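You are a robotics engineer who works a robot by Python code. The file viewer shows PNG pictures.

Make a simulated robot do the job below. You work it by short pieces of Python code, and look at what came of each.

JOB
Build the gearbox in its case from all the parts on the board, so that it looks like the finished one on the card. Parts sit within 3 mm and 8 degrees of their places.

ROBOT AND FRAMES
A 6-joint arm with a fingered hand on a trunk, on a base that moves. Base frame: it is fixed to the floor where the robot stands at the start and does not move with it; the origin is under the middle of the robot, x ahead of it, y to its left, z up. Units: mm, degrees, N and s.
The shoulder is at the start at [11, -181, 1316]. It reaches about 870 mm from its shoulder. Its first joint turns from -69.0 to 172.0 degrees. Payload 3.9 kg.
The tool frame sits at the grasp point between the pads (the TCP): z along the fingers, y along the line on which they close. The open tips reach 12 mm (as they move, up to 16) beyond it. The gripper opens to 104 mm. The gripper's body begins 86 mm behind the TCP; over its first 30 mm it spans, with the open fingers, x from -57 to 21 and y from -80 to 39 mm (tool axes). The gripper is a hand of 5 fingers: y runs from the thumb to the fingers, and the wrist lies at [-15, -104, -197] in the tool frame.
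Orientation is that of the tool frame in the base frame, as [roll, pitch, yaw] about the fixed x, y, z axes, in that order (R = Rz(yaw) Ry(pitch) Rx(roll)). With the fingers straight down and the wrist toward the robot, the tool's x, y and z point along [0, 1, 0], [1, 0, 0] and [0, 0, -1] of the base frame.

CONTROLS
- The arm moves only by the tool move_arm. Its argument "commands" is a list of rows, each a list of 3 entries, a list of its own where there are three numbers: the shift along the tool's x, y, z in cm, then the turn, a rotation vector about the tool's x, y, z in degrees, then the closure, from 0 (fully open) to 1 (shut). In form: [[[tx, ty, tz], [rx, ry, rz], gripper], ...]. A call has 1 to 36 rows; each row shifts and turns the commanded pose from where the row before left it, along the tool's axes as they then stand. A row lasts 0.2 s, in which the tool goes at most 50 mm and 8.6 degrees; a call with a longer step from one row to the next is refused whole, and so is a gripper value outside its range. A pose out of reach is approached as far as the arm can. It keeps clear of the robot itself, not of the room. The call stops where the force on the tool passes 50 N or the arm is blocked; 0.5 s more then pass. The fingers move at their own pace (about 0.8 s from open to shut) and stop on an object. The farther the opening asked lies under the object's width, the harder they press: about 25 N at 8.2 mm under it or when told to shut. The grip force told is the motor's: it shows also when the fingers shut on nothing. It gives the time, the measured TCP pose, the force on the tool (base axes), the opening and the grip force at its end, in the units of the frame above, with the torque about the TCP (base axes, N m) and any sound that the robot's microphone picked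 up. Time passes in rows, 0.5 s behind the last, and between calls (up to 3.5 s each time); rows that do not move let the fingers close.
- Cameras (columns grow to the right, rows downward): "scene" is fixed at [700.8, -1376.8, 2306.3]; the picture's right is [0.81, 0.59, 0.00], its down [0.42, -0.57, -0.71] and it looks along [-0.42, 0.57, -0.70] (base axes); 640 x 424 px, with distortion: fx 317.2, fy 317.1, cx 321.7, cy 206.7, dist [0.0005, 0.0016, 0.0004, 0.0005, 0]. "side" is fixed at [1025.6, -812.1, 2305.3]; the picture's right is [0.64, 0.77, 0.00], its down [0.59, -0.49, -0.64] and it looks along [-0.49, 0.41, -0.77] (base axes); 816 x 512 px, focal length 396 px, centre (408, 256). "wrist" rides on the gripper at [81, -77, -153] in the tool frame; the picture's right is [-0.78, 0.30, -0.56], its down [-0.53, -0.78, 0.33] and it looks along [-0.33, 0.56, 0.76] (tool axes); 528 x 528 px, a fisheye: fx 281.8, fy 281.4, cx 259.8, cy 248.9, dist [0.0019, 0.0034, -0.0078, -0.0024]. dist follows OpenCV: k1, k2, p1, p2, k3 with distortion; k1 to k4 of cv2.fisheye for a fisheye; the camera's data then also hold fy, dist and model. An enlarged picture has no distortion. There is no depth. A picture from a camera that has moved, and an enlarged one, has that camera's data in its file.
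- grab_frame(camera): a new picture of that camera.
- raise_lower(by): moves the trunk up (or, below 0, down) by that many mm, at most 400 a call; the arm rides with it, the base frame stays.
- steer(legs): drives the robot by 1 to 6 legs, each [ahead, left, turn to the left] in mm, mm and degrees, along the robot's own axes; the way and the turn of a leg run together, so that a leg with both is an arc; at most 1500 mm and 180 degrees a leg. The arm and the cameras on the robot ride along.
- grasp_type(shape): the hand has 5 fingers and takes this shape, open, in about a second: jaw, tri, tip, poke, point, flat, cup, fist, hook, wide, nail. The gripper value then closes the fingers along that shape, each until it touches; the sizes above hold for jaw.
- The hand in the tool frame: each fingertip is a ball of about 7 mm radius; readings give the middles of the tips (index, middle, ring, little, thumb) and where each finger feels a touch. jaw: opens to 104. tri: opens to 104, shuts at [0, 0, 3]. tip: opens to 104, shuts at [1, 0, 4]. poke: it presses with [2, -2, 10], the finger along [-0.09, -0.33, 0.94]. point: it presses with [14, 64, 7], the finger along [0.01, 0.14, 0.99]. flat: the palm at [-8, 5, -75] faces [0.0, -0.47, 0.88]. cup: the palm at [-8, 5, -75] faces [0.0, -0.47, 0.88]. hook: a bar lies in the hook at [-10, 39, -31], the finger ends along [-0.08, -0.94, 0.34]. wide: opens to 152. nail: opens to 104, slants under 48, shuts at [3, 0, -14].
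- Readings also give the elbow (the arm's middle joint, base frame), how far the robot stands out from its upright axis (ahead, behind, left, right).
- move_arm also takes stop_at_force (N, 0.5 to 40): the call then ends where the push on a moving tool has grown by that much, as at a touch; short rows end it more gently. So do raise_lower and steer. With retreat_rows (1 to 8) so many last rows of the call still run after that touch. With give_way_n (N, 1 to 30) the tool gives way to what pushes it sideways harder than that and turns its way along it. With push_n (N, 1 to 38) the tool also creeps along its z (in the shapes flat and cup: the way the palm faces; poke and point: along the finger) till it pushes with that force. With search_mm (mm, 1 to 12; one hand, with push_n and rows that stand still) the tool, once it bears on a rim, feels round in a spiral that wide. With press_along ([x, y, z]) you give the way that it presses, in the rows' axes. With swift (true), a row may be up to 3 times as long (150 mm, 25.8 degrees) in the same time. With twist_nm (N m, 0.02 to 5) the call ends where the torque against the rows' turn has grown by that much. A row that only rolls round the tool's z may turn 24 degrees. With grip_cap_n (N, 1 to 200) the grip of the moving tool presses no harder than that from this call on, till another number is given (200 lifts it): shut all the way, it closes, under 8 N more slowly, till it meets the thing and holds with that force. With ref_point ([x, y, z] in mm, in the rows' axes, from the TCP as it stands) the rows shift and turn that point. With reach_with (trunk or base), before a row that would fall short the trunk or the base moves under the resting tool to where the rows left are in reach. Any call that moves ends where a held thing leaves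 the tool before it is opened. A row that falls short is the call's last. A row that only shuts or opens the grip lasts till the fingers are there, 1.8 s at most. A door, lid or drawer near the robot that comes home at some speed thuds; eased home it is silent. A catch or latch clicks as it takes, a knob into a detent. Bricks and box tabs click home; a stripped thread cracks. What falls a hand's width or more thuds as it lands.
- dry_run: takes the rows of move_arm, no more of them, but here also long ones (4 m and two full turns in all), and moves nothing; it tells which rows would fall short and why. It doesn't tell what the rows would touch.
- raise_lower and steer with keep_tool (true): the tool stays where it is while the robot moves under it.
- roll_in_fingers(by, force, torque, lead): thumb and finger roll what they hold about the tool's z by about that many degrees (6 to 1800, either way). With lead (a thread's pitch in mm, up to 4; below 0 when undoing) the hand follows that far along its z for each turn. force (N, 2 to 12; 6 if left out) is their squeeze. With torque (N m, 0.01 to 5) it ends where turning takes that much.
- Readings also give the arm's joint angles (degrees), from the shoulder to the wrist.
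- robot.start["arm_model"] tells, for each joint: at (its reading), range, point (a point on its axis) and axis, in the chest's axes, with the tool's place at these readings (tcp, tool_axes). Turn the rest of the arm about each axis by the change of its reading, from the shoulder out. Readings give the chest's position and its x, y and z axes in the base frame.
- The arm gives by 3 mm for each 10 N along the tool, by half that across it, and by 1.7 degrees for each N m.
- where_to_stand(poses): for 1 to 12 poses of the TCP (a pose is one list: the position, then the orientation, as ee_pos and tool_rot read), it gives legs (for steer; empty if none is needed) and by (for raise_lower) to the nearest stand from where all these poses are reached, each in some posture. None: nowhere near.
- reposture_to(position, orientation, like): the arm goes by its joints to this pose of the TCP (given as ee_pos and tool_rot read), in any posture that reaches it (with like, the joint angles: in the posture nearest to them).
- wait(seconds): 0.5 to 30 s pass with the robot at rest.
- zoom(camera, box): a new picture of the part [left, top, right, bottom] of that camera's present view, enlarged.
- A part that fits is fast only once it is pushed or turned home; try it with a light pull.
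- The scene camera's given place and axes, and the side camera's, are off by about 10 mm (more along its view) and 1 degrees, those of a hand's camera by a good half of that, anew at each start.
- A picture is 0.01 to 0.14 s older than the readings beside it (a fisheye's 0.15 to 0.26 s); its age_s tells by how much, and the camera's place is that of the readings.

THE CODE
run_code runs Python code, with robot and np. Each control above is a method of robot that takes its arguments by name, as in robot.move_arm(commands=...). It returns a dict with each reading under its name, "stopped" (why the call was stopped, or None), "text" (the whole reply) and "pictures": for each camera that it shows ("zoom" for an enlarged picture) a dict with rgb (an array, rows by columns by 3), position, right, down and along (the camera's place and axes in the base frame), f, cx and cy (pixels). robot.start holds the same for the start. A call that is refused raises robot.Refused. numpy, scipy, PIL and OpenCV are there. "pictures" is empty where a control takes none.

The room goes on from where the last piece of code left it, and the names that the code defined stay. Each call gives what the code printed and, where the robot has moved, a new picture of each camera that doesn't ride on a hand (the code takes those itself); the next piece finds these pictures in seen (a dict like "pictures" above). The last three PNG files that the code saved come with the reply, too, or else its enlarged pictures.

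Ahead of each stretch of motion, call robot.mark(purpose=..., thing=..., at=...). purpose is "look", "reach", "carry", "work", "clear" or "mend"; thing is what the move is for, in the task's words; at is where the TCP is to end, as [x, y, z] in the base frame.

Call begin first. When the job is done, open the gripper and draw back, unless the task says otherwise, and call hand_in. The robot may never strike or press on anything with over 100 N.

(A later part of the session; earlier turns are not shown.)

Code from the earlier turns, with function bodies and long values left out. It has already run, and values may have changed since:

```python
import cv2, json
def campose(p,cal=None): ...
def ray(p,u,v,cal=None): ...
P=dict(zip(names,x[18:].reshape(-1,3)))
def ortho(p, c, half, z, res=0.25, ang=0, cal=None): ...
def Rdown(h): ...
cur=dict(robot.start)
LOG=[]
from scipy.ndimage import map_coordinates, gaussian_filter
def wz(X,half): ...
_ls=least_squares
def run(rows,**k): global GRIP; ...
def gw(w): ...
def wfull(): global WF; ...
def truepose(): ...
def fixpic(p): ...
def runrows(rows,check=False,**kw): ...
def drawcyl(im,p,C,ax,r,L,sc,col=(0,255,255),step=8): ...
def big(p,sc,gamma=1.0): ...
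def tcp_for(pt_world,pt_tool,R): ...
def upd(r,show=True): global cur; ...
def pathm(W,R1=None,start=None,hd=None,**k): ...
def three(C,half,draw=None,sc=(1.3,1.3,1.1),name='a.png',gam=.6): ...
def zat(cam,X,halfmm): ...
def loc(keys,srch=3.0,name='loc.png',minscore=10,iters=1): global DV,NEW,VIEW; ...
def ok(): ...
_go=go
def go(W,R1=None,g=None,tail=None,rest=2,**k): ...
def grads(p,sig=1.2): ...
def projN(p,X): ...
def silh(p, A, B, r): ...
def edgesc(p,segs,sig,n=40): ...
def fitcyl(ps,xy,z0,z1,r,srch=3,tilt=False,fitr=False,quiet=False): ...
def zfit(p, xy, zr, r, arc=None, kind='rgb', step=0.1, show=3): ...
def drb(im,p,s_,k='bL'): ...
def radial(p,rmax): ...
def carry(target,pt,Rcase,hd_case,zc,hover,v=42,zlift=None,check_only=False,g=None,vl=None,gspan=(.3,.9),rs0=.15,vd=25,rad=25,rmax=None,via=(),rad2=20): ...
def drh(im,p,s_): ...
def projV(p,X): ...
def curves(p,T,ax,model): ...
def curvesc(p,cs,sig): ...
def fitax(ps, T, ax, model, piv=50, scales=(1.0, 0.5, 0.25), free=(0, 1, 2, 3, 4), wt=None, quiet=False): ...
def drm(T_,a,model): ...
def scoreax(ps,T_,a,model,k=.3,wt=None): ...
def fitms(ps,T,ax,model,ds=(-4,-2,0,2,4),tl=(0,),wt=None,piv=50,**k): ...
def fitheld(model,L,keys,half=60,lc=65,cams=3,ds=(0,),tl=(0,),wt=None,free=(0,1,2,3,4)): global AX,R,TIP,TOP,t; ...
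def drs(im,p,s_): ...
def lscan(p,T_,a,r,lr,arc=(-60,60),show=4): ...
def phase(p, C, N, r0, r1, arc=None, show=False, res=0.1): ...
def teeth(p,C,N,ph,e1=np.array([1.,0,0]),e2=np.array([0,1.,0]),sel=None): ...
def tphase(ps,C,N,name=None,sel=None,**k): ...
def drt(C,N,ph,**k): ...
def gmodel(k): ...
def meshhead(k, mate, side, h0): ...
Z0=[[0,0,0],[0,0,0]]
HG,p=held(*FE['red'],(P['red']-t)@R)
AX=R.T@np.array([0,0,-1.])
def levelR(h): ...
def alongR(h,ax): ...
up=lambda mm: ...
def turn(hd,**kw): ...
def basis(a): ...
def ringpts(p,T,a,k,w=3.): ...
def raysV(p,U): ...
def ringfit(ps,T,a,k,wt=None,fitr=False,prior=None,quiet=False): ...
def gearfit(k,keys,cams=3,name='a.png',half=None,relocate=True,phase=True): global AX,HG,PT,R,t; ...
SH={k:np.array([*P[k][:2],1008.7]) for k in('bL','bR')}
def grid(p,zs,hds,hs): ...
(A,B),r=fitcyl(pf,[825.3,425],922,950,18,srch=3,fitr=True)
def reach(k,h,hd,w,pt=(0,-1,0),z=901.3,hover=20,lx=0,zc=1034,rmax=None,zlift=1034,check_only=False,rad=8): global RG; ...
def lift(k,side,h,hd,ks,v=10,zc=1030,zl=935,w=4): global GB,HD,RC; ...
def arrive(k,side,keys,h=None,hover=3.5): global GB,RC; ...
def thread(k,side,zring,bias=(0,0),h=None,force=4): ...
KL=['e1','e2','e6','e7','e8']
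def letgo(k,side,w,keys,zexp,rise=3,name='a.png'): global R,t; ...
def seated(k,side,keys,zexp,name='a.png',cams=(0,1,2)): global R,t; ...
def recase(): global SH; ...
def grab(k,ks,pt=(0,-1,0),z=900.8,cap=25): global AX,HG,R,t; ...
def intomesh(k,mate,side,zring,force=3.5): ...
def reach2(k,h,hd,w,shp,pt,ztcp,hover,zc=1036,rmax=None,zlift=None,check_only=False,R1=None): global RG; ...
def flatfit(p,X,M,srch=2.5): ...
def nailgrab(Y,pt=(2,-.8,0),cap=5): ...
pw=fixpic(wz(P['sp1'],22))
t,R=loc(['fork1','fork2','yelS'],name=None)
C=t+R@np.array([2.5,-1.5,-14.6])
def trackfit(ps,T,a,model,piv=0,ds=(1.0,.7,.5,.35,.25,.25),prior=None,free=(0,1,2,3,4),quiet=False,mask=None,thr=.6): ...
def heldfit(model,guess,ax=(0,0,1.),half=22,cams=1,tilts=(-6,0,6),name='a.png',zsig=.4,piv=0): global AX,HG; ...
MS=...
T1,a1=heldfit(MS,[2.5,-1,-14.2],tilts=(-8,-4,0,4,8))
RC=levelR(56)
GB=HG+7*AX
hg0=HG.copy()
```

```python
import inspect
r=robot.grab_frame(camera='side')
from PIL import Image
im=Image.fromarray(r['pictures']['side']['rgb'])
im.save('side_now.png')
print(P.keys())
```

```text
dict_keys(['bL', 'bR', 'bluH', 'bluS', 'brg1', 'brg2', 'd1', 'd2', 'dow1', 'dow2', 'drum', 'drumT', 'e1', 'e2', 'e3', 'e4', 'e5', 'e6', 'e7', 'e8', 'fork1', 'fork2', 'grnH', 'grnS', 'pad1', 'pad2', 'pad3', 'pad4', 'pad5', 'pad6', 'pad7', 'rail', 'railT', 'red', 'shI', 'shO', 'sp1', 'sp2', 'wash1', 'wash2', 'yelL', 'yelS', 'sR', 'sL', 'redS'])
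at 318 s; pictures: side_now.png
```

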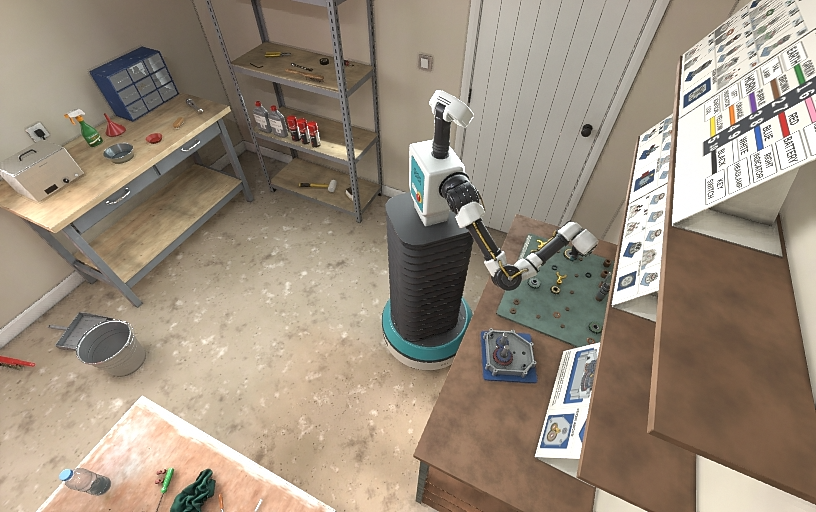

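```python
C=[680,400,890.4]
ps=[zat('side',C,190),zat('scene',C,190)]
for p,n in zip(ps,['a.png','b.png']):
    Image.fromarray(big(p,1.8,.8)).save(n)
r=robot.grab_frame(camera='wrist')
Image.fromarray(big(r['pictures']['wrist'],2,.8)).save('c.png')
print(P['sp1'])
```

```text
[549.5 438.7 896.6]
at 318 s; pictures: a.png, b.png, c.png
```

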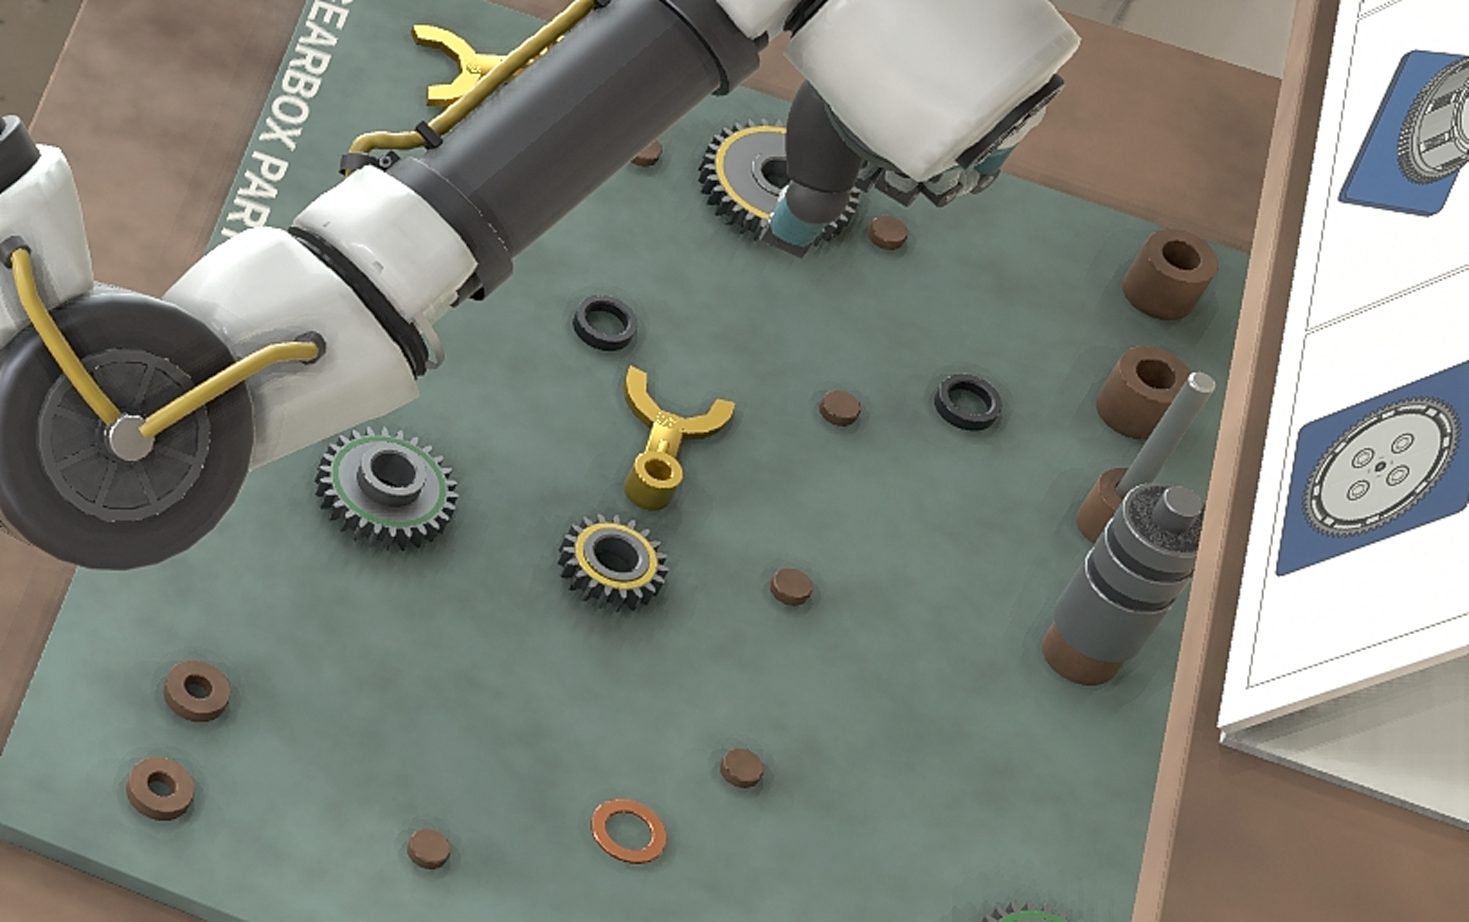

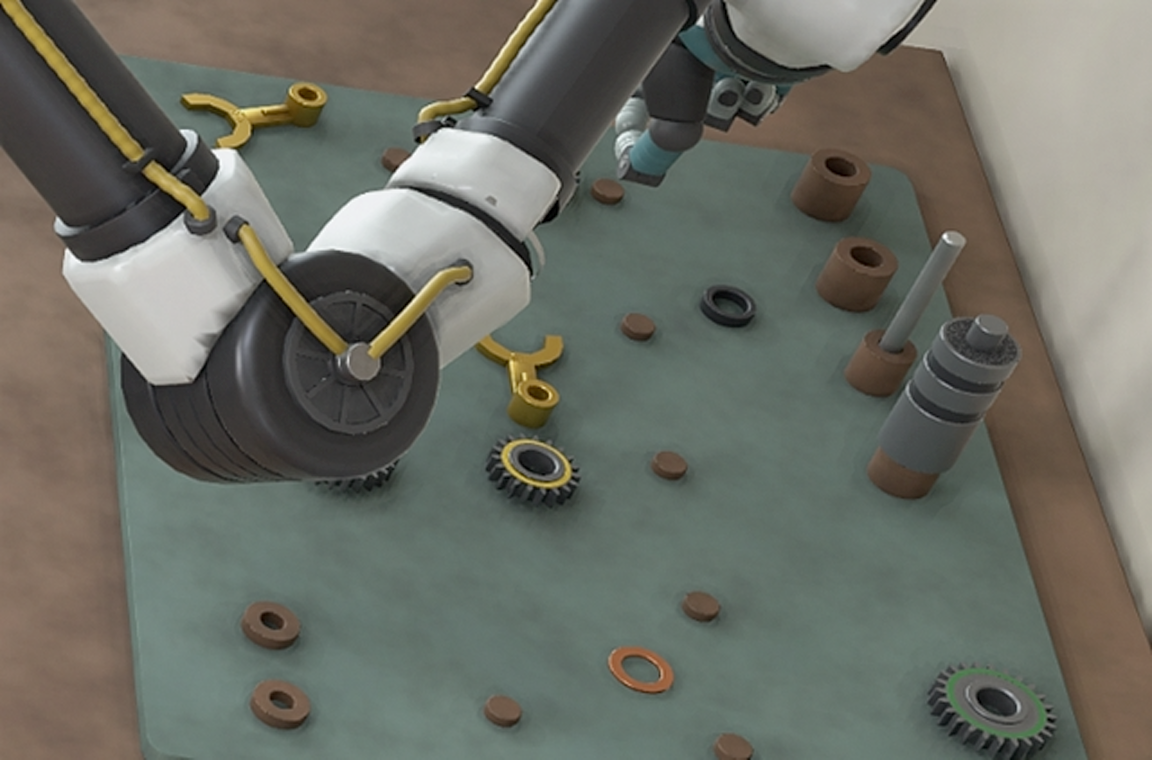

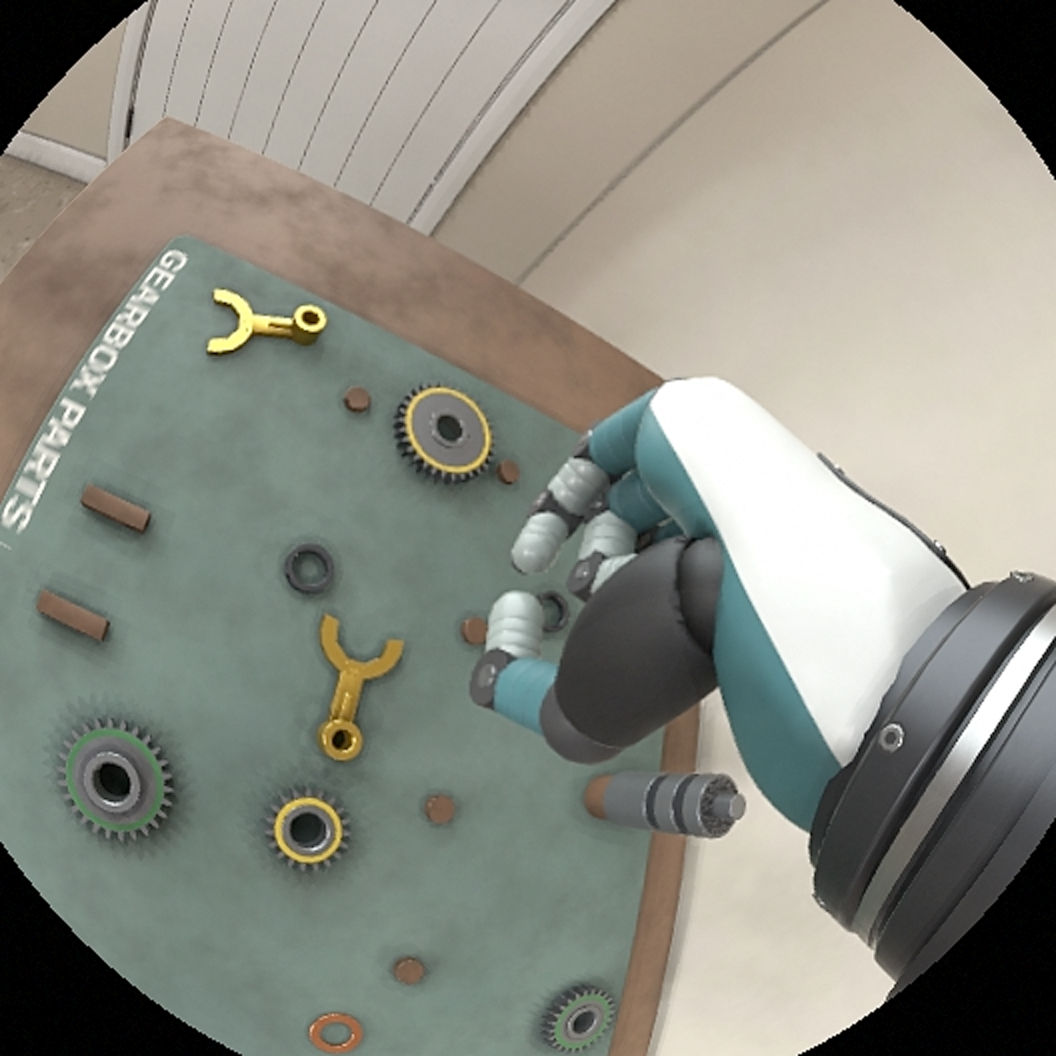

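```python
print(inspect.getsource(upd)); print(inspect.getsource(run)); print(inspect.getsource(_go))
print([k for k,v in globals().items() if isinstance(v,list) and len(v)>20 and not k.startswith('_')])
wfull()
t,R=truepose(); C=t+R@np.array([3,-2,-13.])
ps=three(C,25,None,sc=(1.3,1.3,1.1),gam=.8)
```

```text
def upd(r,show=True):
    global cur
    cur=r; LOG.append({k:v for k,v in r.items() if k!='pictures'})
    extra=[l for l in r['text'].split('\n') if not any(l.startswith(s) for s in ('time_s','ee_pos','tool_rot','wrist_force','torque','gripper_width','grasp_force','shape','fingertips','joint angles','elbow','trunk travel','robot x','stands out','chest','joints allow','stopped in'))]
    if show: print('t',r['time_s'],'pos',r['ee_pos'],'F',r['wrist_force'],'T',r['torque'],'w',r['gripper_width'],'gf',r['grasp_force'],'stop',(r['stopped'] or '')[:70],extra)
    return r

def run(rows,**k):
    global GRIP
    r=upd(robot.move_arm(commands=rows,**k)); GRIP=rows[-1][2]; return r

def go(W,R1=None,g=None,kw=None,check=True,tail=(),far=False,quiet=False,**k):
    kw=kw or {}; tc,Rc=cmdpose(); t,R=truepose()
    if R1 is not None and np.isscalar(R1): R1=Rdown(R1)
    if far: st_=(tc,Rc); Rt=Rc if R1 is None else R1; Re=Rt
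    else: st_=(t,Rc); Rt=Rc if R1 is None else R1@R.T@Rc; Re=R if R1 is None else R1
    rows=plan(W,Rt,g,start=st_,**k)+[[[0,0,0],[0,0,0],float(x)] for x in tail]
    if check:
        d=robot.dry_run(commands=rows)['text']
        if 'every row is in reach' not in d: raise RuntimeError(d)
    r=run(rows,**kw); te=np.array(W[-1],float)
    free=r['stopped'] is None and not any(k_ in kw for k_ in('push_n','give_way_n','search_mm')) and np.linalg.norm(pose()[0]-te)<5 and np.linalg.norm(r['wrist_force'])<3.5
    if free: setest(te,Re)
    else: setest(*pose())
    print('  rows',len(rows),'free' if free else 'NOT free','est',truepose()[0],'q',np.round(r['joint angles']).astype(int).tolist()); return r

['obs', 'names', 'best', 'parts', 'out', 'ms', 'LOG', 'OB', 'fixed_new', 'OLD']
at 318 s; pictures: a.png
```

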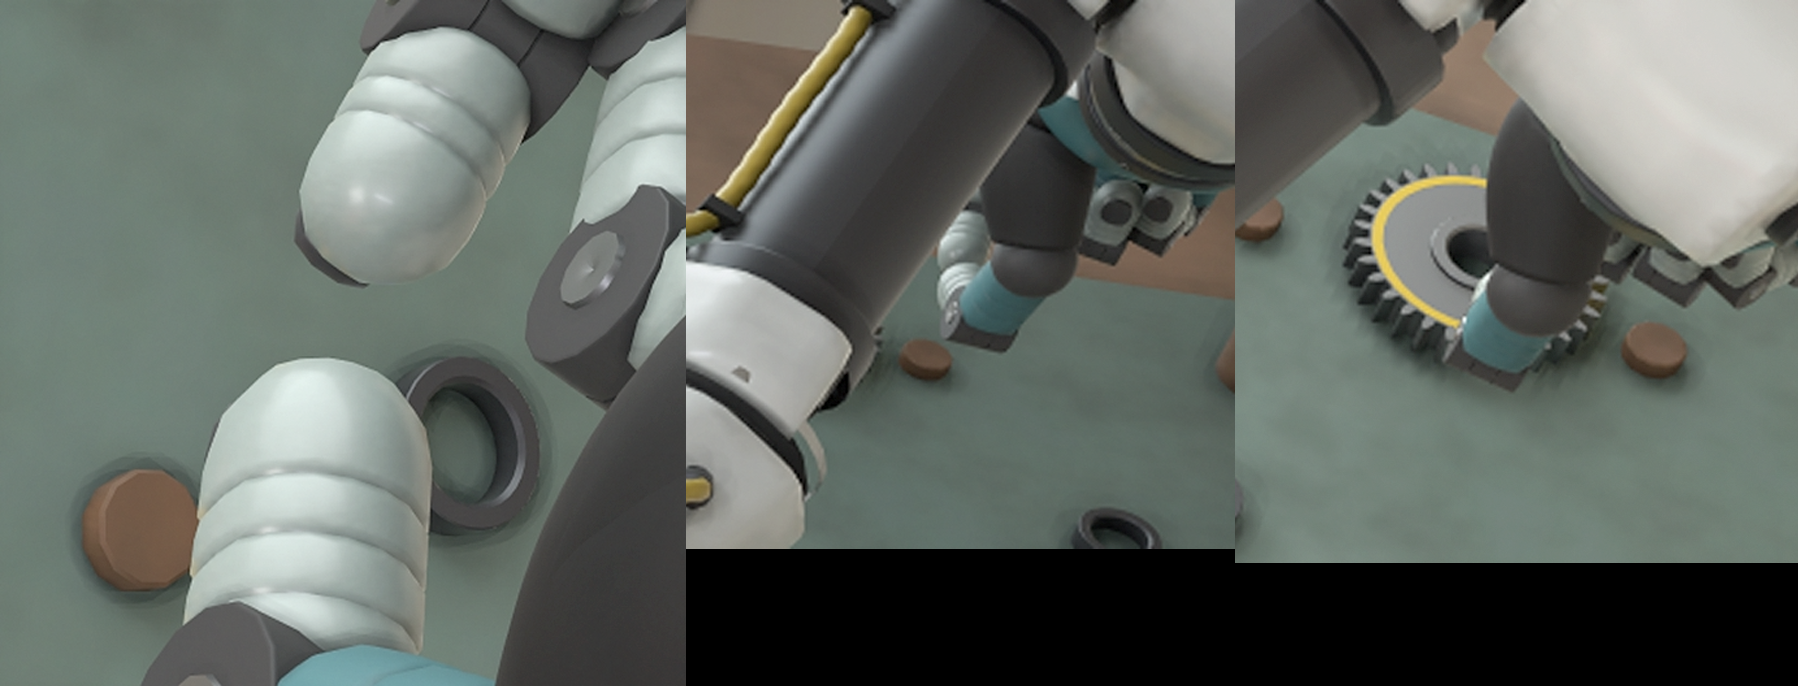

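```python
for l in LOG:
    if l['shape']=='nail':
        ft=np.array(l['fingertips'])
        ex=[x for x in l['text'].split('\n') if 'touch' in x or 'heard' in x]
        print(l['time_s'],l['ee_pos'],l['tool_rot'],'F',l['wrist_force'],'w',l['gripper_width'],'gf',l['grasp_force'],ft[0],ft[4],(l['stopped'] or '')[:40],ex)
```

```text
63.1 [864.1, 32.1, 907.0] [179.8, 38.0, 139.9] F [-1.5, -2.8, 1.5] w 92.2 gf 0.1 [ 0.2 48.3  5.1] [ -0.1 -52.3   3.7]  ['touch: [[2.7, 54.4, 10.7], -, -, -, [4.6, -58.8, 1.7]]']
69.4 [864.8, 26.2, 904.8] [-179.9, -0.5, 128.1] F [0.0, -0.6, 1.0] w 24.2 gf 2.5 [  2.2  17.8 -14.8] [  2.7 -21.1 -15.4]  []
71.2 [868.3, 26.5, 873.8] [-179.9, -0.6, 135.1] F [-0.2, 0.3, 1.9] w 20.6 gf 0.1 [  3.3  17.1 -13.9] [  2.5 -18.6 -15.1]  ['touch: [[7.0, 14.9, -7.4], -, -, -, -]']
72.5 [868.3, 26.3, 873.4] [-179.8, -0.6, 135.1] F [1.1, 0.1, 2.7] w 7.5 gf 5.0 [  4.4   9.  -15.2] [  2.5 -12.6 -15.7]  ['touch: [[4.6, 7.6, -10.3], -, -, -, [3.2, -6.4, -15.0]]']
73.4 [868.4, 24.5, 887.6] [-179.6, -0.6, 135.1] F [0.0, -0.5, -0.3] w 4.2 gf 5.1 [  4.3   8.1 -13.3] [  3.4 -11.7 -14.8]  ['touch: [[1.7, 3.6, -10.9], -, -, -, [2.8, -6.3, -13.5]]']
76.4 [721.4, 150.6, 895.9] [-180.0, -0.2, 150.0] F [0.3, 0.1, -0.1] w 4.1 gf 4.9 [  4.3   8.1 -13.3] [  3.4 -11.7 -14.8]  ['touch: [[2.0, 2.9, -10.0], -, -, -, [3.3, -6.8, -13.5]]']
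77.8 [721.9, 152.0, 889.3] [-180.0, -0.2, 150.0] F [0.0, 0.1, 0.6] w 3.7 gf 4.2 [  4.3   8.1 -13.3] [  2.3 -12.2 -13.5] stopped in row 4: the force on the tool  ['touch: [[1.3, 1.5, -9.2], -, -, -, [2.6, -7.2, -11.4]]']
80.8 [722.9, 152.7, 929.9] [-180.0, -0.2, 150.0] F [0.0, 0.9, 0.5] w 19.5 gf 0.0 [  2.   17.7 -13.4] [  2.4 -18.2 -14.2]  []
305.5 [661.3, 12.2, 1036.5] [180.0, 0.1, 146.0] F [0.3, -0.6, -0.8] w 97.8 gf 0.0 [ 1.2 58.9  2. ] [  0.4 -58.9   1.4]  []
308.0 [553.8, 435.0, 1035.6] [-179.8, 0.2, -165.7] F [0.1, 0.2, 0.4] w 104.0 gf 0.0 [-0.5 57.7  1.4] [  0.4 -58.9   1.4]  []
310.8 [551.9, 441.0, 901.1] [-179.9, 0.0, -165.3] F [0.6, -0.8, 0.5] w 36.6 gf 0.0 [  2.4  25.4 -13.6] [  0.6 -26.3 -14.9]  []
312.6 [551.2, 441.2, 884.4] [180.0, 0.0, -165.3] F [1.6, 0.5, 2.4] w 35.8 gf 0.1 [  2.5  24.4 -14.3] [  0.6 -26.3 -14.9] stopped in row 5: the force on the tool  ['touch: [[4.4, 20.9, -6.8], -, -, -, -]']
314.8 [551.1, 440.8, 884.2] [180.0, 0.0, -165.3] F [1.8, -0.6, 3.8] w 20.1 gf 4.7 [  2.8  16.9 -14.9] [  3.4 -19.2 -14.5]  ['touch: [[2.1, 11.8, -11.0], -, -, -, [2.2, -12.9, -11.9]]']
315.9 [552.0, 442.1, 894.7] [-179.9, 0.0, -165.3] F [-0.1, -0.2, -0.2] w 19.7 gf 5.0 [  2.8  16.9 -14.9] [  3.  -18.2 -14.7]  ['touch: [[2.4, 13.0, -13.0], -, -, -, [2.6, -13.4, -12.3]]']
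318.1 [653.1, 418.2, 1011.9] [-179.1, -1.2, -165.7] F [0.1, -0.3, 0.2] w 5.3 gf 0.1 [  4.2   7.4 -12.6] [  3.  -12.2 -15.4] stopped in row 8: the held thing left th ['heard: thud']
at 318 s; pictures: none, as the robot has not moved
```

```python
for l in LOG:
    if l['shape']!='nail' and (l['grasp_force']>1 or (l['ee_pos'][2]<906 and l['wrist_force'][2]>1)):
        ft=np.array(l['fingertips'])
        ex=[x[7:] for x in l['text'].split('\n') if x.startswith('touch')]
        print(l['time_s'],l['shape'],'z',l['ee_pos'][2],'Fz',l['wrist_force'][2],'w',l['gripper_width'],'gf',l['grasp_force'],ft[0].tolist(),ft[1].tolist(),ft[4].tolist(),ex[0].replace(' -,','').replace(' ','') if ex else '')
```

```text
[8.6, 20.0, 3.5] [-8.3, 19.4, 3.8] [0.0, -22.7, 3.0] [[6.9,15.4,4.0],[-7.4,15.6,3.9],[1.4,-17.5,2.8]]
110.7 tri z 968.3 Fz 0.2 w 27.6 gf 8.3 [8.6, 20.0, 3.5] [-8.3, 19.4, 3.8] [0.0, -22.7, 3.0] [[6.9,16.0,4.4],[-6.8,15.0,4.1],[0.9,-16.4,2.5]]
113.2 tri z 968.8 Fz -1.2 w 28.0 gf 7.6 [8.6, 20.0, 3.5] [-8.3, 19.4, 3.8] [0.0, -22.7, 3.0] [[7.2,15.5,3.4],[-7.2,16.1,4.3],[1.2,-16.8,2.6]]
114.6 tri z 943.5 Fz 0.1 w 28.0 gf 7.8 [8.6, 20.0, 3.5] [-8.3, 19.4, 3.8] [0.0, -22.7, 3.0] [[7.4,15.9,4.4],[-6.6,16.4,3.8],[1.0,-17.1,2.9]]
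115.7 tri z 933.2 Fz -0.1 w 28.0 gf 7.7 [10.0, 21.5, 4.4] [-9.4, 21.3, 4.2] [0.1, -22.6, 3.0] [[8.2,15.5,4.3],[-7.4,16.3,3.8],[0.6,-17.3,3.5]]
116.1 tri z 930.8 Fz -1.3 w 28.0 gf 7.8 [10.0, 21.5, 4.4] [-9.4, 21.3, 4.2] [0.1, -22.6, 3.0] [[8.5,15.9,4.5],[-7.4,17.0,3.6],[1.1,-17.3,2.5]]
116.6 tri z 930.4 Fz 0.4 w 28.1 gf 7.8 [10.0, 21.5, 4.4] [-8.7, 19.5, 3.8] [0.2, -22.9, 3.4] [[8.7,15.5,3.9],[-6.8,15.8,4.5],[1.2,-17.2,3.2]]
118.0 tri z 929.9 Fz 0.2 w 28.1 gf 8.5 [10.0, 21.5, 4.4] [-8.7, 19.5, 3.8] [1.1, -21.9, 1.8] [[7.6,16.6,3.8],[-7.0,16.0,4.5],[0.8,-16.6,3.3]]
119.4 tri z 931.2 Fz 0.1 w 28.1 gf 8.3 [10.0, 21.5, 4.4] [-8.7, 19.5, 3.8] [1.1, -21.9, 1.8] [[8.4,16.0,4.3],[-6.9,14.9,4.3],[1.5,-16.7,2.7]]
120.5 tri z 930.5 Fz 1.2 w 28.0 gf 7.9 [10.0, 21.5, 4.4] [-10.4, 19.8, 4.5] [1.1, -21.9, 1.8] [[7.8,16.3,3.5],[-7.6,16.6,4.7],[2.4,-18.5,4.2]]
122.7 tri z 930.0 Fz 3.8 w 29.2 gf 7.9 [9.8, 20.0, 3.9] [-9.5, 20.2, 4.0] [1.1, -21.9, 1.8] [[7.4,17.3,4.0],[-6.3,16.4,4.0],[3.3,-20.1,7.1]]
144.8 tri z 902.7 Fz 0.3 w 27.0 gf 7.8 [8.7, 20.6, 4.3] [-8.9, 21.5, 4.8] [0.1, -22.5, 2.8] [[6.8,15.8,4.1],[-6.9,16.1,4.1],[0.3,-17.7,3.4]]
147.8 tri z 984.1 Fz 0.1 w 26.8 gf 8.3 [8.7, 20.6, 4.3] [-8.9, 21.5, 4.8] [0.1, -22.5, 2.8] [[6.4,15.8,3.8],[-7.1,15.6,4.2],[-0.4,-17.1,2.7]]
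150.1 tri z 985.5 Fz -0.4 w 26.8 gf 8.4 [8.7, 20.6, 4.3] [-8.9, 21.5, 4.8] [-0.1, -23.0, 2.5] [[7.1,15.7,3.7],[-6.8,16.2,4.5],[-0.4,-16.6,2.6]]
151.4 tri z 933.3 Fz -0.2 w 26.8 gf 7.9 [8.7, 20.6, 4.3] [-8.9, 21.5, 4.8] [-0.1, -23.0, 2.5] [[7.0,15.4,3.4],[-7.4,16.5,3.8],[-0.4,-17.1,2.8]]
152.6 tri z 930.5 Fz 0.0 w 26.9 gf 7.8 [8.7, 20.6, 4.3] [-8.9, 21.5, 4.8] [1.1, -22.2, 2.6] [[7.1,15.8,4.5],[-7.1,16.1,3.7],[-0.2,-17.4,3.3]]
164.4 tri z 987.2 Fz 0.1 w 10.0 gf 6.8 [9.1, 8.8, 3.9] [-9.7, 11.0, 4.8] [-0.5, -14.1, 3.0] [[4.7,5.9,3.9],[-6.2,5.6,4.8],[-0.8,-8.0,3.5]]
167.2 tri z 1047.9 Fz -3.3 w 10.1 gf 9.6 [9.1, 8.8, 3.9] [-9.7, 11.0, 4.8] [0.2, -14.0, 2.4] [[5.1,5.8,3.5],[-7.8,6.8,3.0],[-0.8,-8.0,3.6]]
169.7 tri z 1046.7 Fz -2.4 w 9.4 gf 9.3 [9.5, 8.2, 4.0] [-9.7, 11.0, 4.8] [0.4, -13.1, 3.0] [[5.5,6.2,3.8],[-6.7,7.2,3.2],[-1.3,-7.6,2.6]]
171.0 tri z 1021.8 Fz -3.1 w 9.4 gf 8.9 [9.5, 8.2, 4.0] [-9.7, 11.0, 4.8] [0.4, -13.1, 3.0] [[4.6,5.8,3.8],[-6.8,6.9,3.1],[-0.7,-7.8,3.0]]
173.7 tri z 993.8 Fz 0.3 w 9.5 gf 9.2 [9.5, 8.2, 4.0] [-9.0, 11.2, 2.8] [0.2, -14.1, 3.1] [[5.9,6.0,4.3],[-7.4,7.3,3.4],[-0.9,-7.4,3.5]]
187.3 tri z 986.6 Fz 0.4 w 9.4 gf 5.9 [9.8, 9.6, 3.9] [-9.3, 11.5, 3.2] [0.3, -13.7, 3.4] [[5.0,5.5,4.2],[-5.6,6.9,3.7],[0.0,-7.5,3.1]]
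190.2 tri z 1048.3 Fz -2.6 w 8.2 gf 9.0 [9.5, 9.7, 3.7] [-8.5, 10.9, 4.4] [0.3, -13.7, 3.4] [[4.6,6.9,3.6],[-5.6,6.3,3.9],[-1.1,-8.0,3.0]]
192.7 tri z 1049.8 Fz -2.2 w 8.2 gf 9.4 [9.5, 9.7, 3.7] [-8.5, 10.9, 4.4] [0.1, -13.7, 3.3] [[4.8,6.1,4.6],[-5.8,6.7,4.4],[-0.6,-7.4,3.4]]
194.0 tri z 1023.3 Fz -2.3 w 8.3 gf 9.3 [9.5, 9.7, 3.7] [-8.5, 10.9, 4.4] [0.1, -13.7, 3.3] [[4.4,5.6,4.7],[-5.9,6.8,3.3],[-0.7,-8.2,3.0]]
196.4 tri z 992.6 Fz 1.4 w 8.4 gf 8.6 [9.5, 9.7, 3.7] [-8.6, 10.5, 4.3] [0.3, -13.8, 2.9] [[4.6,5.9,4.9],[-7.5,6.6,3.9],[-0.4,-7.7,3.5]]
209.0 tri z 902.7 Fz -0.3 w 73.4 gf 14.3 [9.2, 39.5, 3.7] [-9.4, 40.0, 4.5] [0.5, -44.5, 3.4] [[8.2,34.8,4.0],[-6.6,35.5,4.4],[-1.5,-39.4,4.5]]
214.3 tri z 901.0 Fz 2.0 w 72.7 gf 0.4 [9.6, 45.1, 3.5] [-8.1, 42.7, 2.5] [-0.3, -43.0, 4.0] [-,[-9.1,42.5,8.4],[1.1,-39.7,5.9]]
215.4 tri z 901.7 Fz 3.5 w 66.1 gf 22.1 [9.2, 40.8, 3.2] [-8.8, 41.0, 4.5] [0.7, -41.3, 3.3] [[8.0,37.2,4.9],[-9.2,37.9,5.6],[0.0,-37.2,4.3]]
217.8 tri z 908.3 Fz -3.7 w 66.0 gf 22.1 [9.2, 40.8, 3.2] [-8.8, 41.0, 4.5] [0.7, -41.3, 3.3] [[8.8,37.2,3.6],[-8.0,37.9,4.4],[-0.4,-36.8,3.1]]
221.4 tri z 991.6 Fz 0.3 w 0.0 gf 22.1 [8.6, 5.8, 3.7] [-10.3, 1.0, 2.8] [0.1, 0.5, 0.0] 
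227.5 tri z 904.5 Fz 0.5 w 70.4 gf 15.0 [9.6, 40.1, 4.7] [-8.8, 39.6, 4.5] [0.3, -43.0, 3.8] [[7.9,36.0,3.6],[-8.2,35.6,4.0],[0.1,-38.8,2.9]]
229.1 tri z 903.2 Fz 3.4 w 70.0 gf 15.3 [8.7, 39.1, 3.2] [-8.8, 39.6, 4.5] [0.0, -43.1, 2.9] [[7.6,36.2,4.0],[-8.4,34.8,4.0],[-0.2,-39.0,2.7]]
230.7 tri z 902.8 Fz 6.3 w 69.5 gf 15.2 [8.7, 39.1, 3.2] [-8.8, 39.6, 4.5] [0.0, -43.1, 2.9] [[7.9,35.7,3.2],[-8.0,34.7,4.0],[-0.1,-38.7,3.2]]
232.3 tri z 901.8 Fz 11.9 w 69.6 gf 14.9 [8.7, 39.1, 3.2] [-8.8, 39.6, 4.5] [0.0, -43.1, 2.9] [[8.0,35.0,3.8],[-7.9,35.0,3.9],[1.4,-41.4,5.1]]
233.2 tri z 901.6 Fz 8.1 w 64.9 gf 25.8 [8.6, 37.9, 4.5] [-9.6, 38.4, 4.2] [0.2, -41.8, 2.8] [[7.9,35.1,4.2],[-7.8,34.7,4.7],[0.3,-40.0,4.2]]
235.1 tri z 912.4 Fz -3.8 w 65.0 gf 24.7 [8.6, 37.9, 4.5] [-9.6, 38.4, 4.2] [0.2, -41.8, 2.8] [[8.4,34.8,4.2],[-7.5,35.3,3.9],[-0.3,-39.4,3.1]]
236.0 tri z 912.2 Fz -3.5 w 65.6 gf 16.9 [7.5, 38.7, 3.4] [-7.6, 38.9, 4.3] [-1.0, -43.6, 2.6] [[8.0,34.9,4.0],[-8.8,35.1,4.1],[-0.8,-38.6,2.8]]
236.8 tri z 912.2 Fz -3.2 w 65.8 gf 25.2 [7.5, 38.7, 3.4] [-7.6, 38.9, 4.3] [-0.7, -41.4, 2.3] [[8.7,34.6,4.2],[-8.8,35.4,3.7],[-1.6,-39.0,2.8]]
238.9 tri z 955.2 Fz -3.4 w 65.8 gf 24.5 [7.5, 38.7, 3.4] [-7.6, 38.9, 4.3] [-0.7, -41.4, 2.3] [[8.3,34.1,4.2],[-10.0,34.0,4.5],[0.7,-39.3,2.7]]
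243.0 tri z 1030.3 Fz -2.2 w 66.0 gf 24.9 [10.1, 39.2, 3.7] [-10.1, 37.4, 3.9] [0.5, -41.9, 2.8] [[8.5,36.6,3.7],[-7.5,35.5,3.8],[0.5,-38.8,3.4]]
247.2 tri z 1029.8 Fz -3.5 w 64.8 gf 25.5 [7.4, 39.5, 3.9] [-7.7, 38.0, 3.4] [0.5, -41.9, 2.8] [[6.9,35.9,3.5],[-6.4,35.1,3.8],[0.6,-38.1,3.2]]
249.1 tri z 1008.7 Fz -3.9 w 63.7 gf 24.4 [7.4, 39.5, 3.9] [-7.2, 38.2, 3.5] [0.5, -41.9, 2.8] [[6.7,36.3,4.8],[-7.2,35.3,3.9],[-0.3,-37.3,3.5]]
252.2 tri z 951.8 Fz -3.0 w 64.2 gf 25.1 [9.4, 38.9, 4.2] [-11.7, 37.2, 2.8] [-0.3, -41.5, 2.9] [[9.6,37.2,4.4],[-8.2,33.5,3.1],[0.6,-37.9,2.9]]
254.6 tri z 942.9 Fz -0.7 w 56.9 gf 25.1 [6.4, 34.9, 3.8] [-6.7, 37.3, 4.4] [-1.3, -37.5, 3.5] [[7.7,37.3,10.7],[-3.0,37.6,11.5],[-1.1,-35.0,3.5]]
267.5 tri z 902.0 Fz 2.1 w 37.9 gf 25.0 [7.5, 25.9, 3.8] [-9.5, 27.4, 2.9] [-0.3, -29.1, 2.8] [[7.5,20.9,4.1],[-8.9,23.0,3.3],[0.4,-24.9,2.2]]
271.5 tri z 1030.6 Fz -0.5 w 36.1 gf 24.8 [7.5, 25.9, 3.8] [-7.3, 26.3, 4.5] [-0.3, -29.1, 2.8] [[7.6,20.1,3.9],[-7.9,22.6,3.8],[0.0,-25.8,3.0]]
274.2 tri z 1030.2 Fz -1.2 w 34.1 gf 25.2 [10.7, 24.1, 4.4] [-10.9, 26.4, 3.7] [1.3, -26.4, 3.0] [[8.0,22.3,3.6],[-9.2,23.4,4.6],[1.0,-23.8,3.2]]
275.2 tri z 1023.9 Fz -0.9 w 34.0 gf 24.9 [10.1, 23.1, 4.4] [-10.9, 26.4, 3.7] [1.3, -26.4, 3.0] [[8.2,21.4,3.1],[-9.2,23.9,3.7],[1.0,-23.6,3.6]]
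278.8 tri z 951.7 Fz -1.6 w 34.5 gf 25.0 [6.6, 23.4, 3.2] [-8.0, 25.7, 2.9] [0.7, -27.4, 2.9] [[7.0,20.3,4.3],[-8.5,23.1,3.5],[0.6,-24.9,2.4]]
287.9 tri z 900.3 Fz 2.1 w 67.3 gf 0.0 [9.0, 41.3, 3.2] [-9.3, 39.8, 3.7] [-0.2, -41.5, 1.7] [-,[-12.0,39.7,12.5],-]
289.6 tri z 902.6 Fz 2.9 w 47.3 gf 22.0 [9.5, 30.5, 4.7] [-8.4, 32.2, 3.8] [-1.1, -32.6, 2.9] [[7.2,27.6,3.9],[-8.3,28.2,4.7],[1.3,-29.8,3.1]]
293.0 tri z 1030.7 Fz -2.0 w 44.6 gf 22.4 [10.1, 30.1, 4.6] [-8.4, 32.2, 3.8] [-1.1, -32.6, 2.9] [[7.9,26.9,4.1],[-8.2,28.2,4.5],[-0.2,-27.8,3.2]]
295.1 tri z 1030.8 Fz -2.5 w 44.5 gf 22.5 [8.0, 29.9, 4.1] [-7.7, 30.8, 4.4] [-1.1, -32.6, 2.9] [[8.7,27.2,4.3],[-7.6,27.9,3.4],[0.2,-28.4,2.7]]
296.1 tri z 1023.9 Fz -2.2 w 44.5 gf 22.1 [8.0, 29.9, 4.1] [-7.7, 30.8, 4.4] [-1.1, -32.6, 2.9] [[8.2,26.7,3.6],[-8.6,28.1,4.5],[-0.5,-28.0,3.1]]
299.3 tri z 963.6 Fz -2.2 w 43.8 gf 22.0 [8.0, 29.9, 4.1] [-8.2, 30.7, 4.4] [-1.1, -32.6, 2.9] [[8.0,26.8,3.8],[-10.0,26.6,4.2],[-0.2,-29.2,3.3]]
300.8 tri z 952.8 Fz -1.7 w 42.8 gf 22.2 [10.3, 27.7, 3.7] [-11.4, 30.7, 3.7] [0.3, -31.7, 3.4] [[8.8,26.3,4.2],[-9.8,26.9,4.0],[0.2,-28.8,3.0]]
at 318 s; pictures: none, as the robot has not moved
```

```python
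t,R=loc(['yelL','yelS','grnH','fork2','fork1','pad1','pad4','pad6','wash1'],srch=5,iters=2,name=None)
pf=fixpic(WF) if False else None
def onplane(p,u,v,z):
    o,d=ray(p,u,v); return o+d*(z-o[2])/d[2]
pw=fixpic(wz([560,370,893],95)); im=ortho(pw,[560,370],100,896.4,res=.2)
for a in range(-80,81,20):
    c=int(500-a/.2); cv2.line(im,(0,c),(12,c),(255,255,0),1); cv2.putText(im,'%d'%(560+a),(14,c+4),0,.45,(255,255,0)); cv2.line(im,(c,0),(c,12),(255,255,0),1); cv2.putText(im,'%d'%(370+a),(c-14,26),0,.45,(255,255,0))
Image.fromarray(im).save('a.png')
```

```text
Traceback (most recent call last):
  File "code187", line 1, in <module>
    t,R=loc(['yelL','yelS','grnH','fork2','fork1','pad1','pad4','pad6','wash1'],srch=5,iters=2,name=None)
        ~~~^^^^^^^^^^^^^^^^^^^^^^^^^^^^^^^^^^^^^^^^^^^^^^^^^^^^^^^^^^^^^^^^^^^^^^^^^^^^^^^^^^^^^^^^^^^^^^
  File "code65", line 6, in loc
    p=wz(P[k],FE[k][0][-1][1]+9)
              ~~^^^
KeyError: 'pad1'
at 318 s; pictures: 2354_zoom.png, 2355_zoom.png, 2356_zoom.png
```

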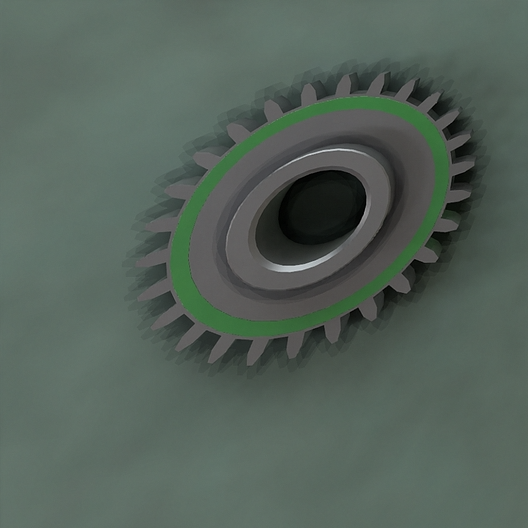

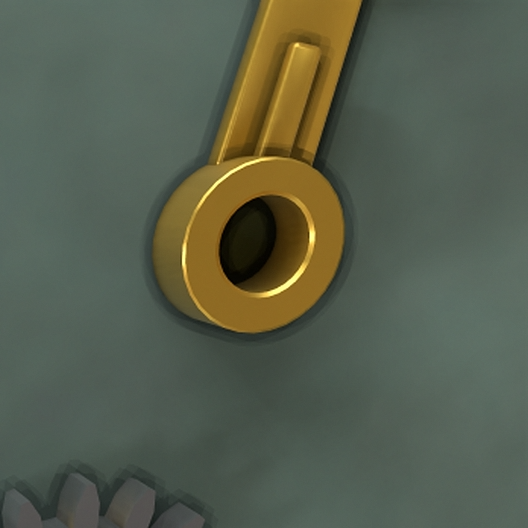

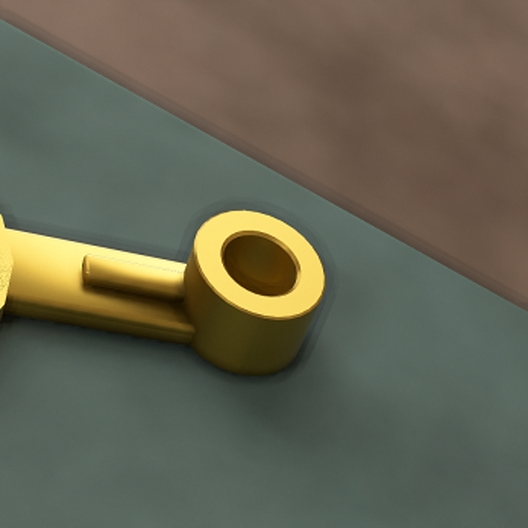

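```python
t,R=loc(['yelL','yelS','grnH','fork2','fork1','wash1','grnS'],srch=5,iters=2,name=None)
def onplane(p,u,v,z):
    o,d=ray(p,u,v); return o+d*(z-o[2])/d[2]
def gridim(p,c,half,z,res=.2,step=20):
    im=ortho(p,c,half,z,res=res); n=im.shape[0]/2
    for a in range(-int(half//step)*step,int(half)+1,step):
        k=int(n-a/res); cv2.line(im,(0,k),(12,k),(255,255,0),1); cv2.putText(im,'%d'%(c[0]+a),(14,k+4),0,.45,(255,255,0)); cv2.line(im,(k,0),(k,12),(255,255,0),1); cv2.putText(im,'%d'%(c[1]+a),(k-14,26),0,.45,(255,255,0))
    return im
pw=fixpic(wz([560,370,893],95))
Image.fromarray(gridim(pw,[560,370],100,896.4)).save('a.png')
```

```text
loc [ 654.84  417.89 1012.07] off [ 1.74 -0.31  0.17] tilt [-0.95 -1.01] head 104.29 yelL:0.12 yelS:0.33 grnH:0.19 fork2:0.02 fork1:0.09 wash1:0.16 grnS:0.19
at 318 s; pictures: a.png
```

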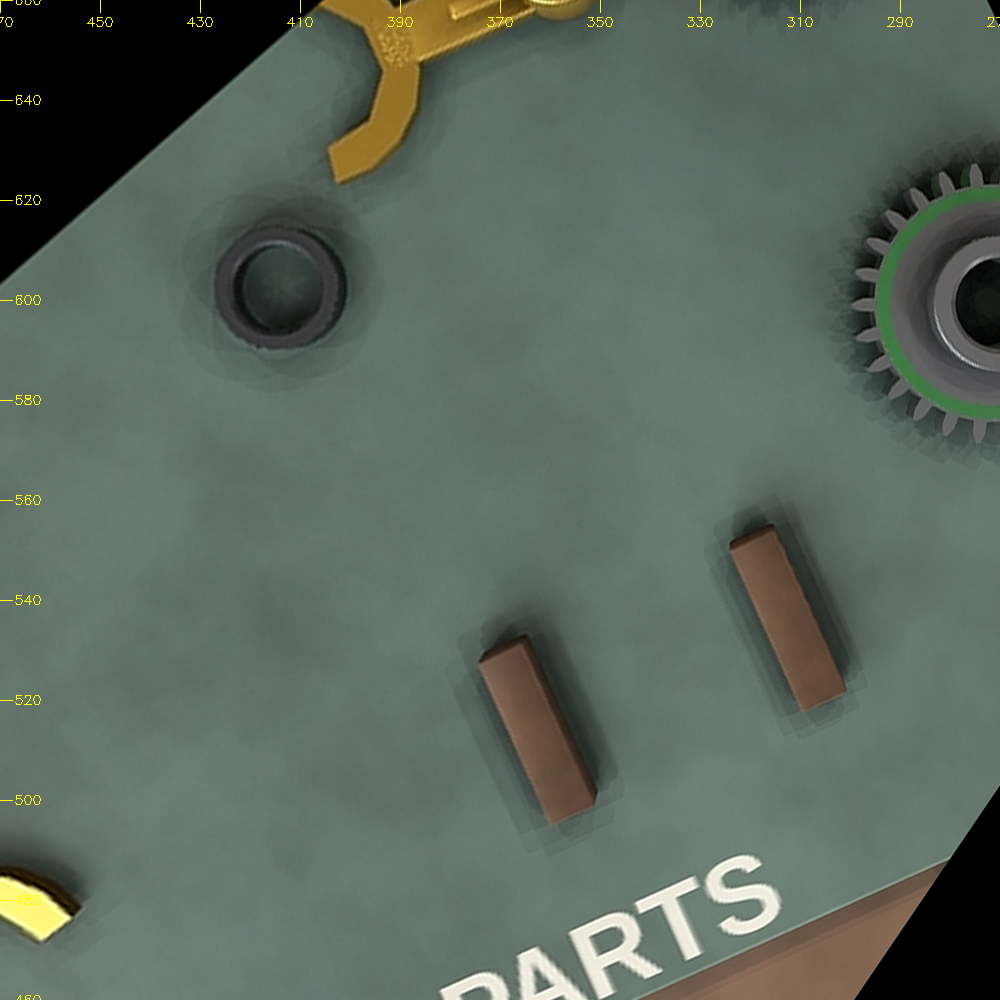

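```python
p=fixpic(wz([602.5,414,897],20)); X=flatfit(p,[602.5,414,897.4],MS); P['sp1']=np.array([X[0],X[1],896.6])
ims=[]
for c in ([513,363],[535,313]):
    pw=fixpic(wz([*c,895],30)); ims.append(cv2.convertScaleAbs(gridim(pw,c,30,896.4,res=.08,step=5),alpha=1.5))
Image.fromarray(np.hstack(ims)).save('a.png'); print(campose(pw)[0])
for nm,p_ in(('sp1',P['sp1']),('barA',[513.5,363]),('barB',[535.5,313]),('sp2',P['sp2'])):
    print(nm); grid(p_,[883,910,960],[50,55,60,65,70,75],[90,100,105,110,115,120,130])
```

```text
fit top [602.52 414.36 897.4 ] tilt [0. 0.] score 15.5
[ 600.75  326.28 1168.83]
sp1
        90  100  105  110  115  120  130
  50   -11   -6   -3   -1    1    4    7
  55    -3    1    4    6    8   10    9
  60     9   14   16   18   19   17   12
  65    25   30   29   27   25   23   18
  70    27   29   28   28   28   28   27
  75    14   11   11   11   11   12   15
barA
        90  100  105  110  115  120  130
  50     .    .    .    .    .    .  -17
  55     .  -14  -11   -9   -7   -5   -3
  60    -6    1    4    7    9   10   11
  65    10   13   14   15   17   18   22
  70     9   10   11   12   14   15   18
  75     7    .    .    .    .    .   -6
barB
        90  100  105  110  115  120  130
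  50   -12   -6   -3   -1    0    1    1
  55     3   11   13   15   17   16   11
  60    10   12   13   15   16   18   21
  65     8    9   11   12   13   13   16
  70     .    .    .    .    .    .    .
  75     .    .    .    .    .    .    .
sp2
        90  100  105  110  115  120  130
  50     .    .    .    .    .    .    .
  55    24    .    .    .    .    .    .
  60    35   24   15    .    .    .    .
  65    36   33   30   22    6    .    .
  70    38   35   33   30   27   18    .
  75    30   30   30   30   31   28    .
at 318 s; pictures: a.png
```

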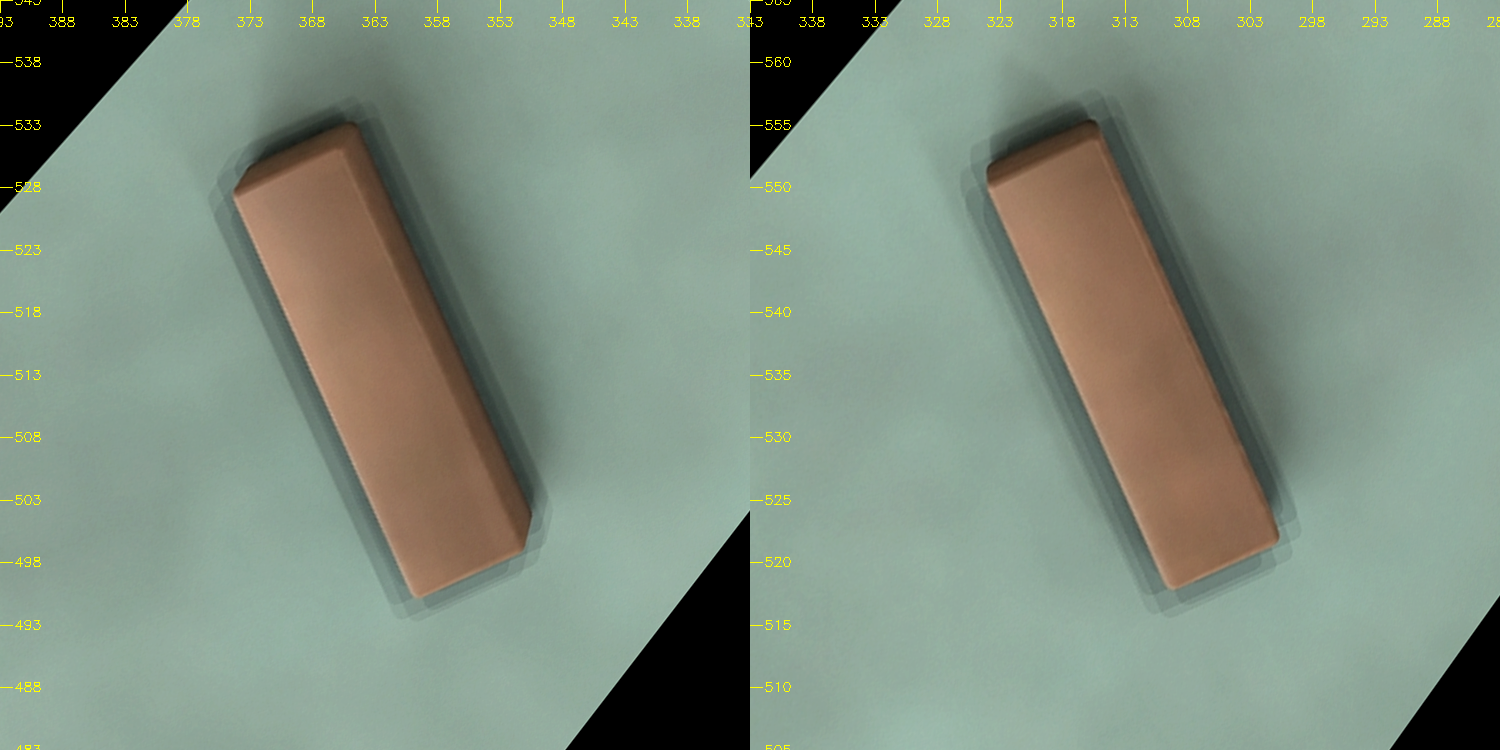

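```python
P['barA']=np.array([513.2,362.6,896.4]); PN=np.array([2.8,-.9,0])
RG=Rdown(110); tg=tcp_for([*P['sp1'][:2],0],PN,RG); tg[2]=883
robot.mark(purpose='mend',thing='black spacer',at=np.round(tg,1).tolist())
W=[tg+[0,0,45],tg+[0,0,16]]; print(pathm(W,RG))
go(W,RG,gw(36),gspan=(0,.5),rspan=(0,.8),v=30,v1=6,rad=20,far=True,rest=3); ok()
ks=['yelL','yelS','grnH','fork2','fork1','sp2']
t,R=loc(ks,srch=4,iters=2,name=None)
p=fixpic(wz(P['sp1'],20)); X=flatfit(p,[*P['sp1'][:2],897.4],MS); print((X-t)@R,cur['fingertips'])
three(X,40,drm(X,np.array([0,0,-1.]),MS))
```

```text
[22, 25, 28, 32, 34, 35]
t 320.1 pos [605.7, 416.3, 899.1] F [0.2, -0.3, 0.3] T [0.02, -0.03, 0.0] w 35.7 gf 0.1 stop  ['mean force: [0.09, 0.39, 0.16]']
  rows 9 free est [604.85 416.17 899.  ] q [7, 36, 0, 103, 57, -75, -32]
loc [606.08 416.91 898.38] off [ 0.38  0.61 -0.72] tilt [-0.19  0.07] head 110.05 yelL:0.08 yelS:0.24 grnH:0.07 fork2:0.11 fork1:0.03
fit top [602.47 414.45 897.4 ] tilt [0. 0.] score 17.9
[ 4.23 -1.07  0.98] [[2.1, 25.2, -12.8], [-8.4, -4.2, -47.0], [-24.7, -7.0, -55.4], [-36.0, -7.9, -62.2], [1.4, -26.2, -15.1]]
at 320 s; pictures: scene, side, a.png
```

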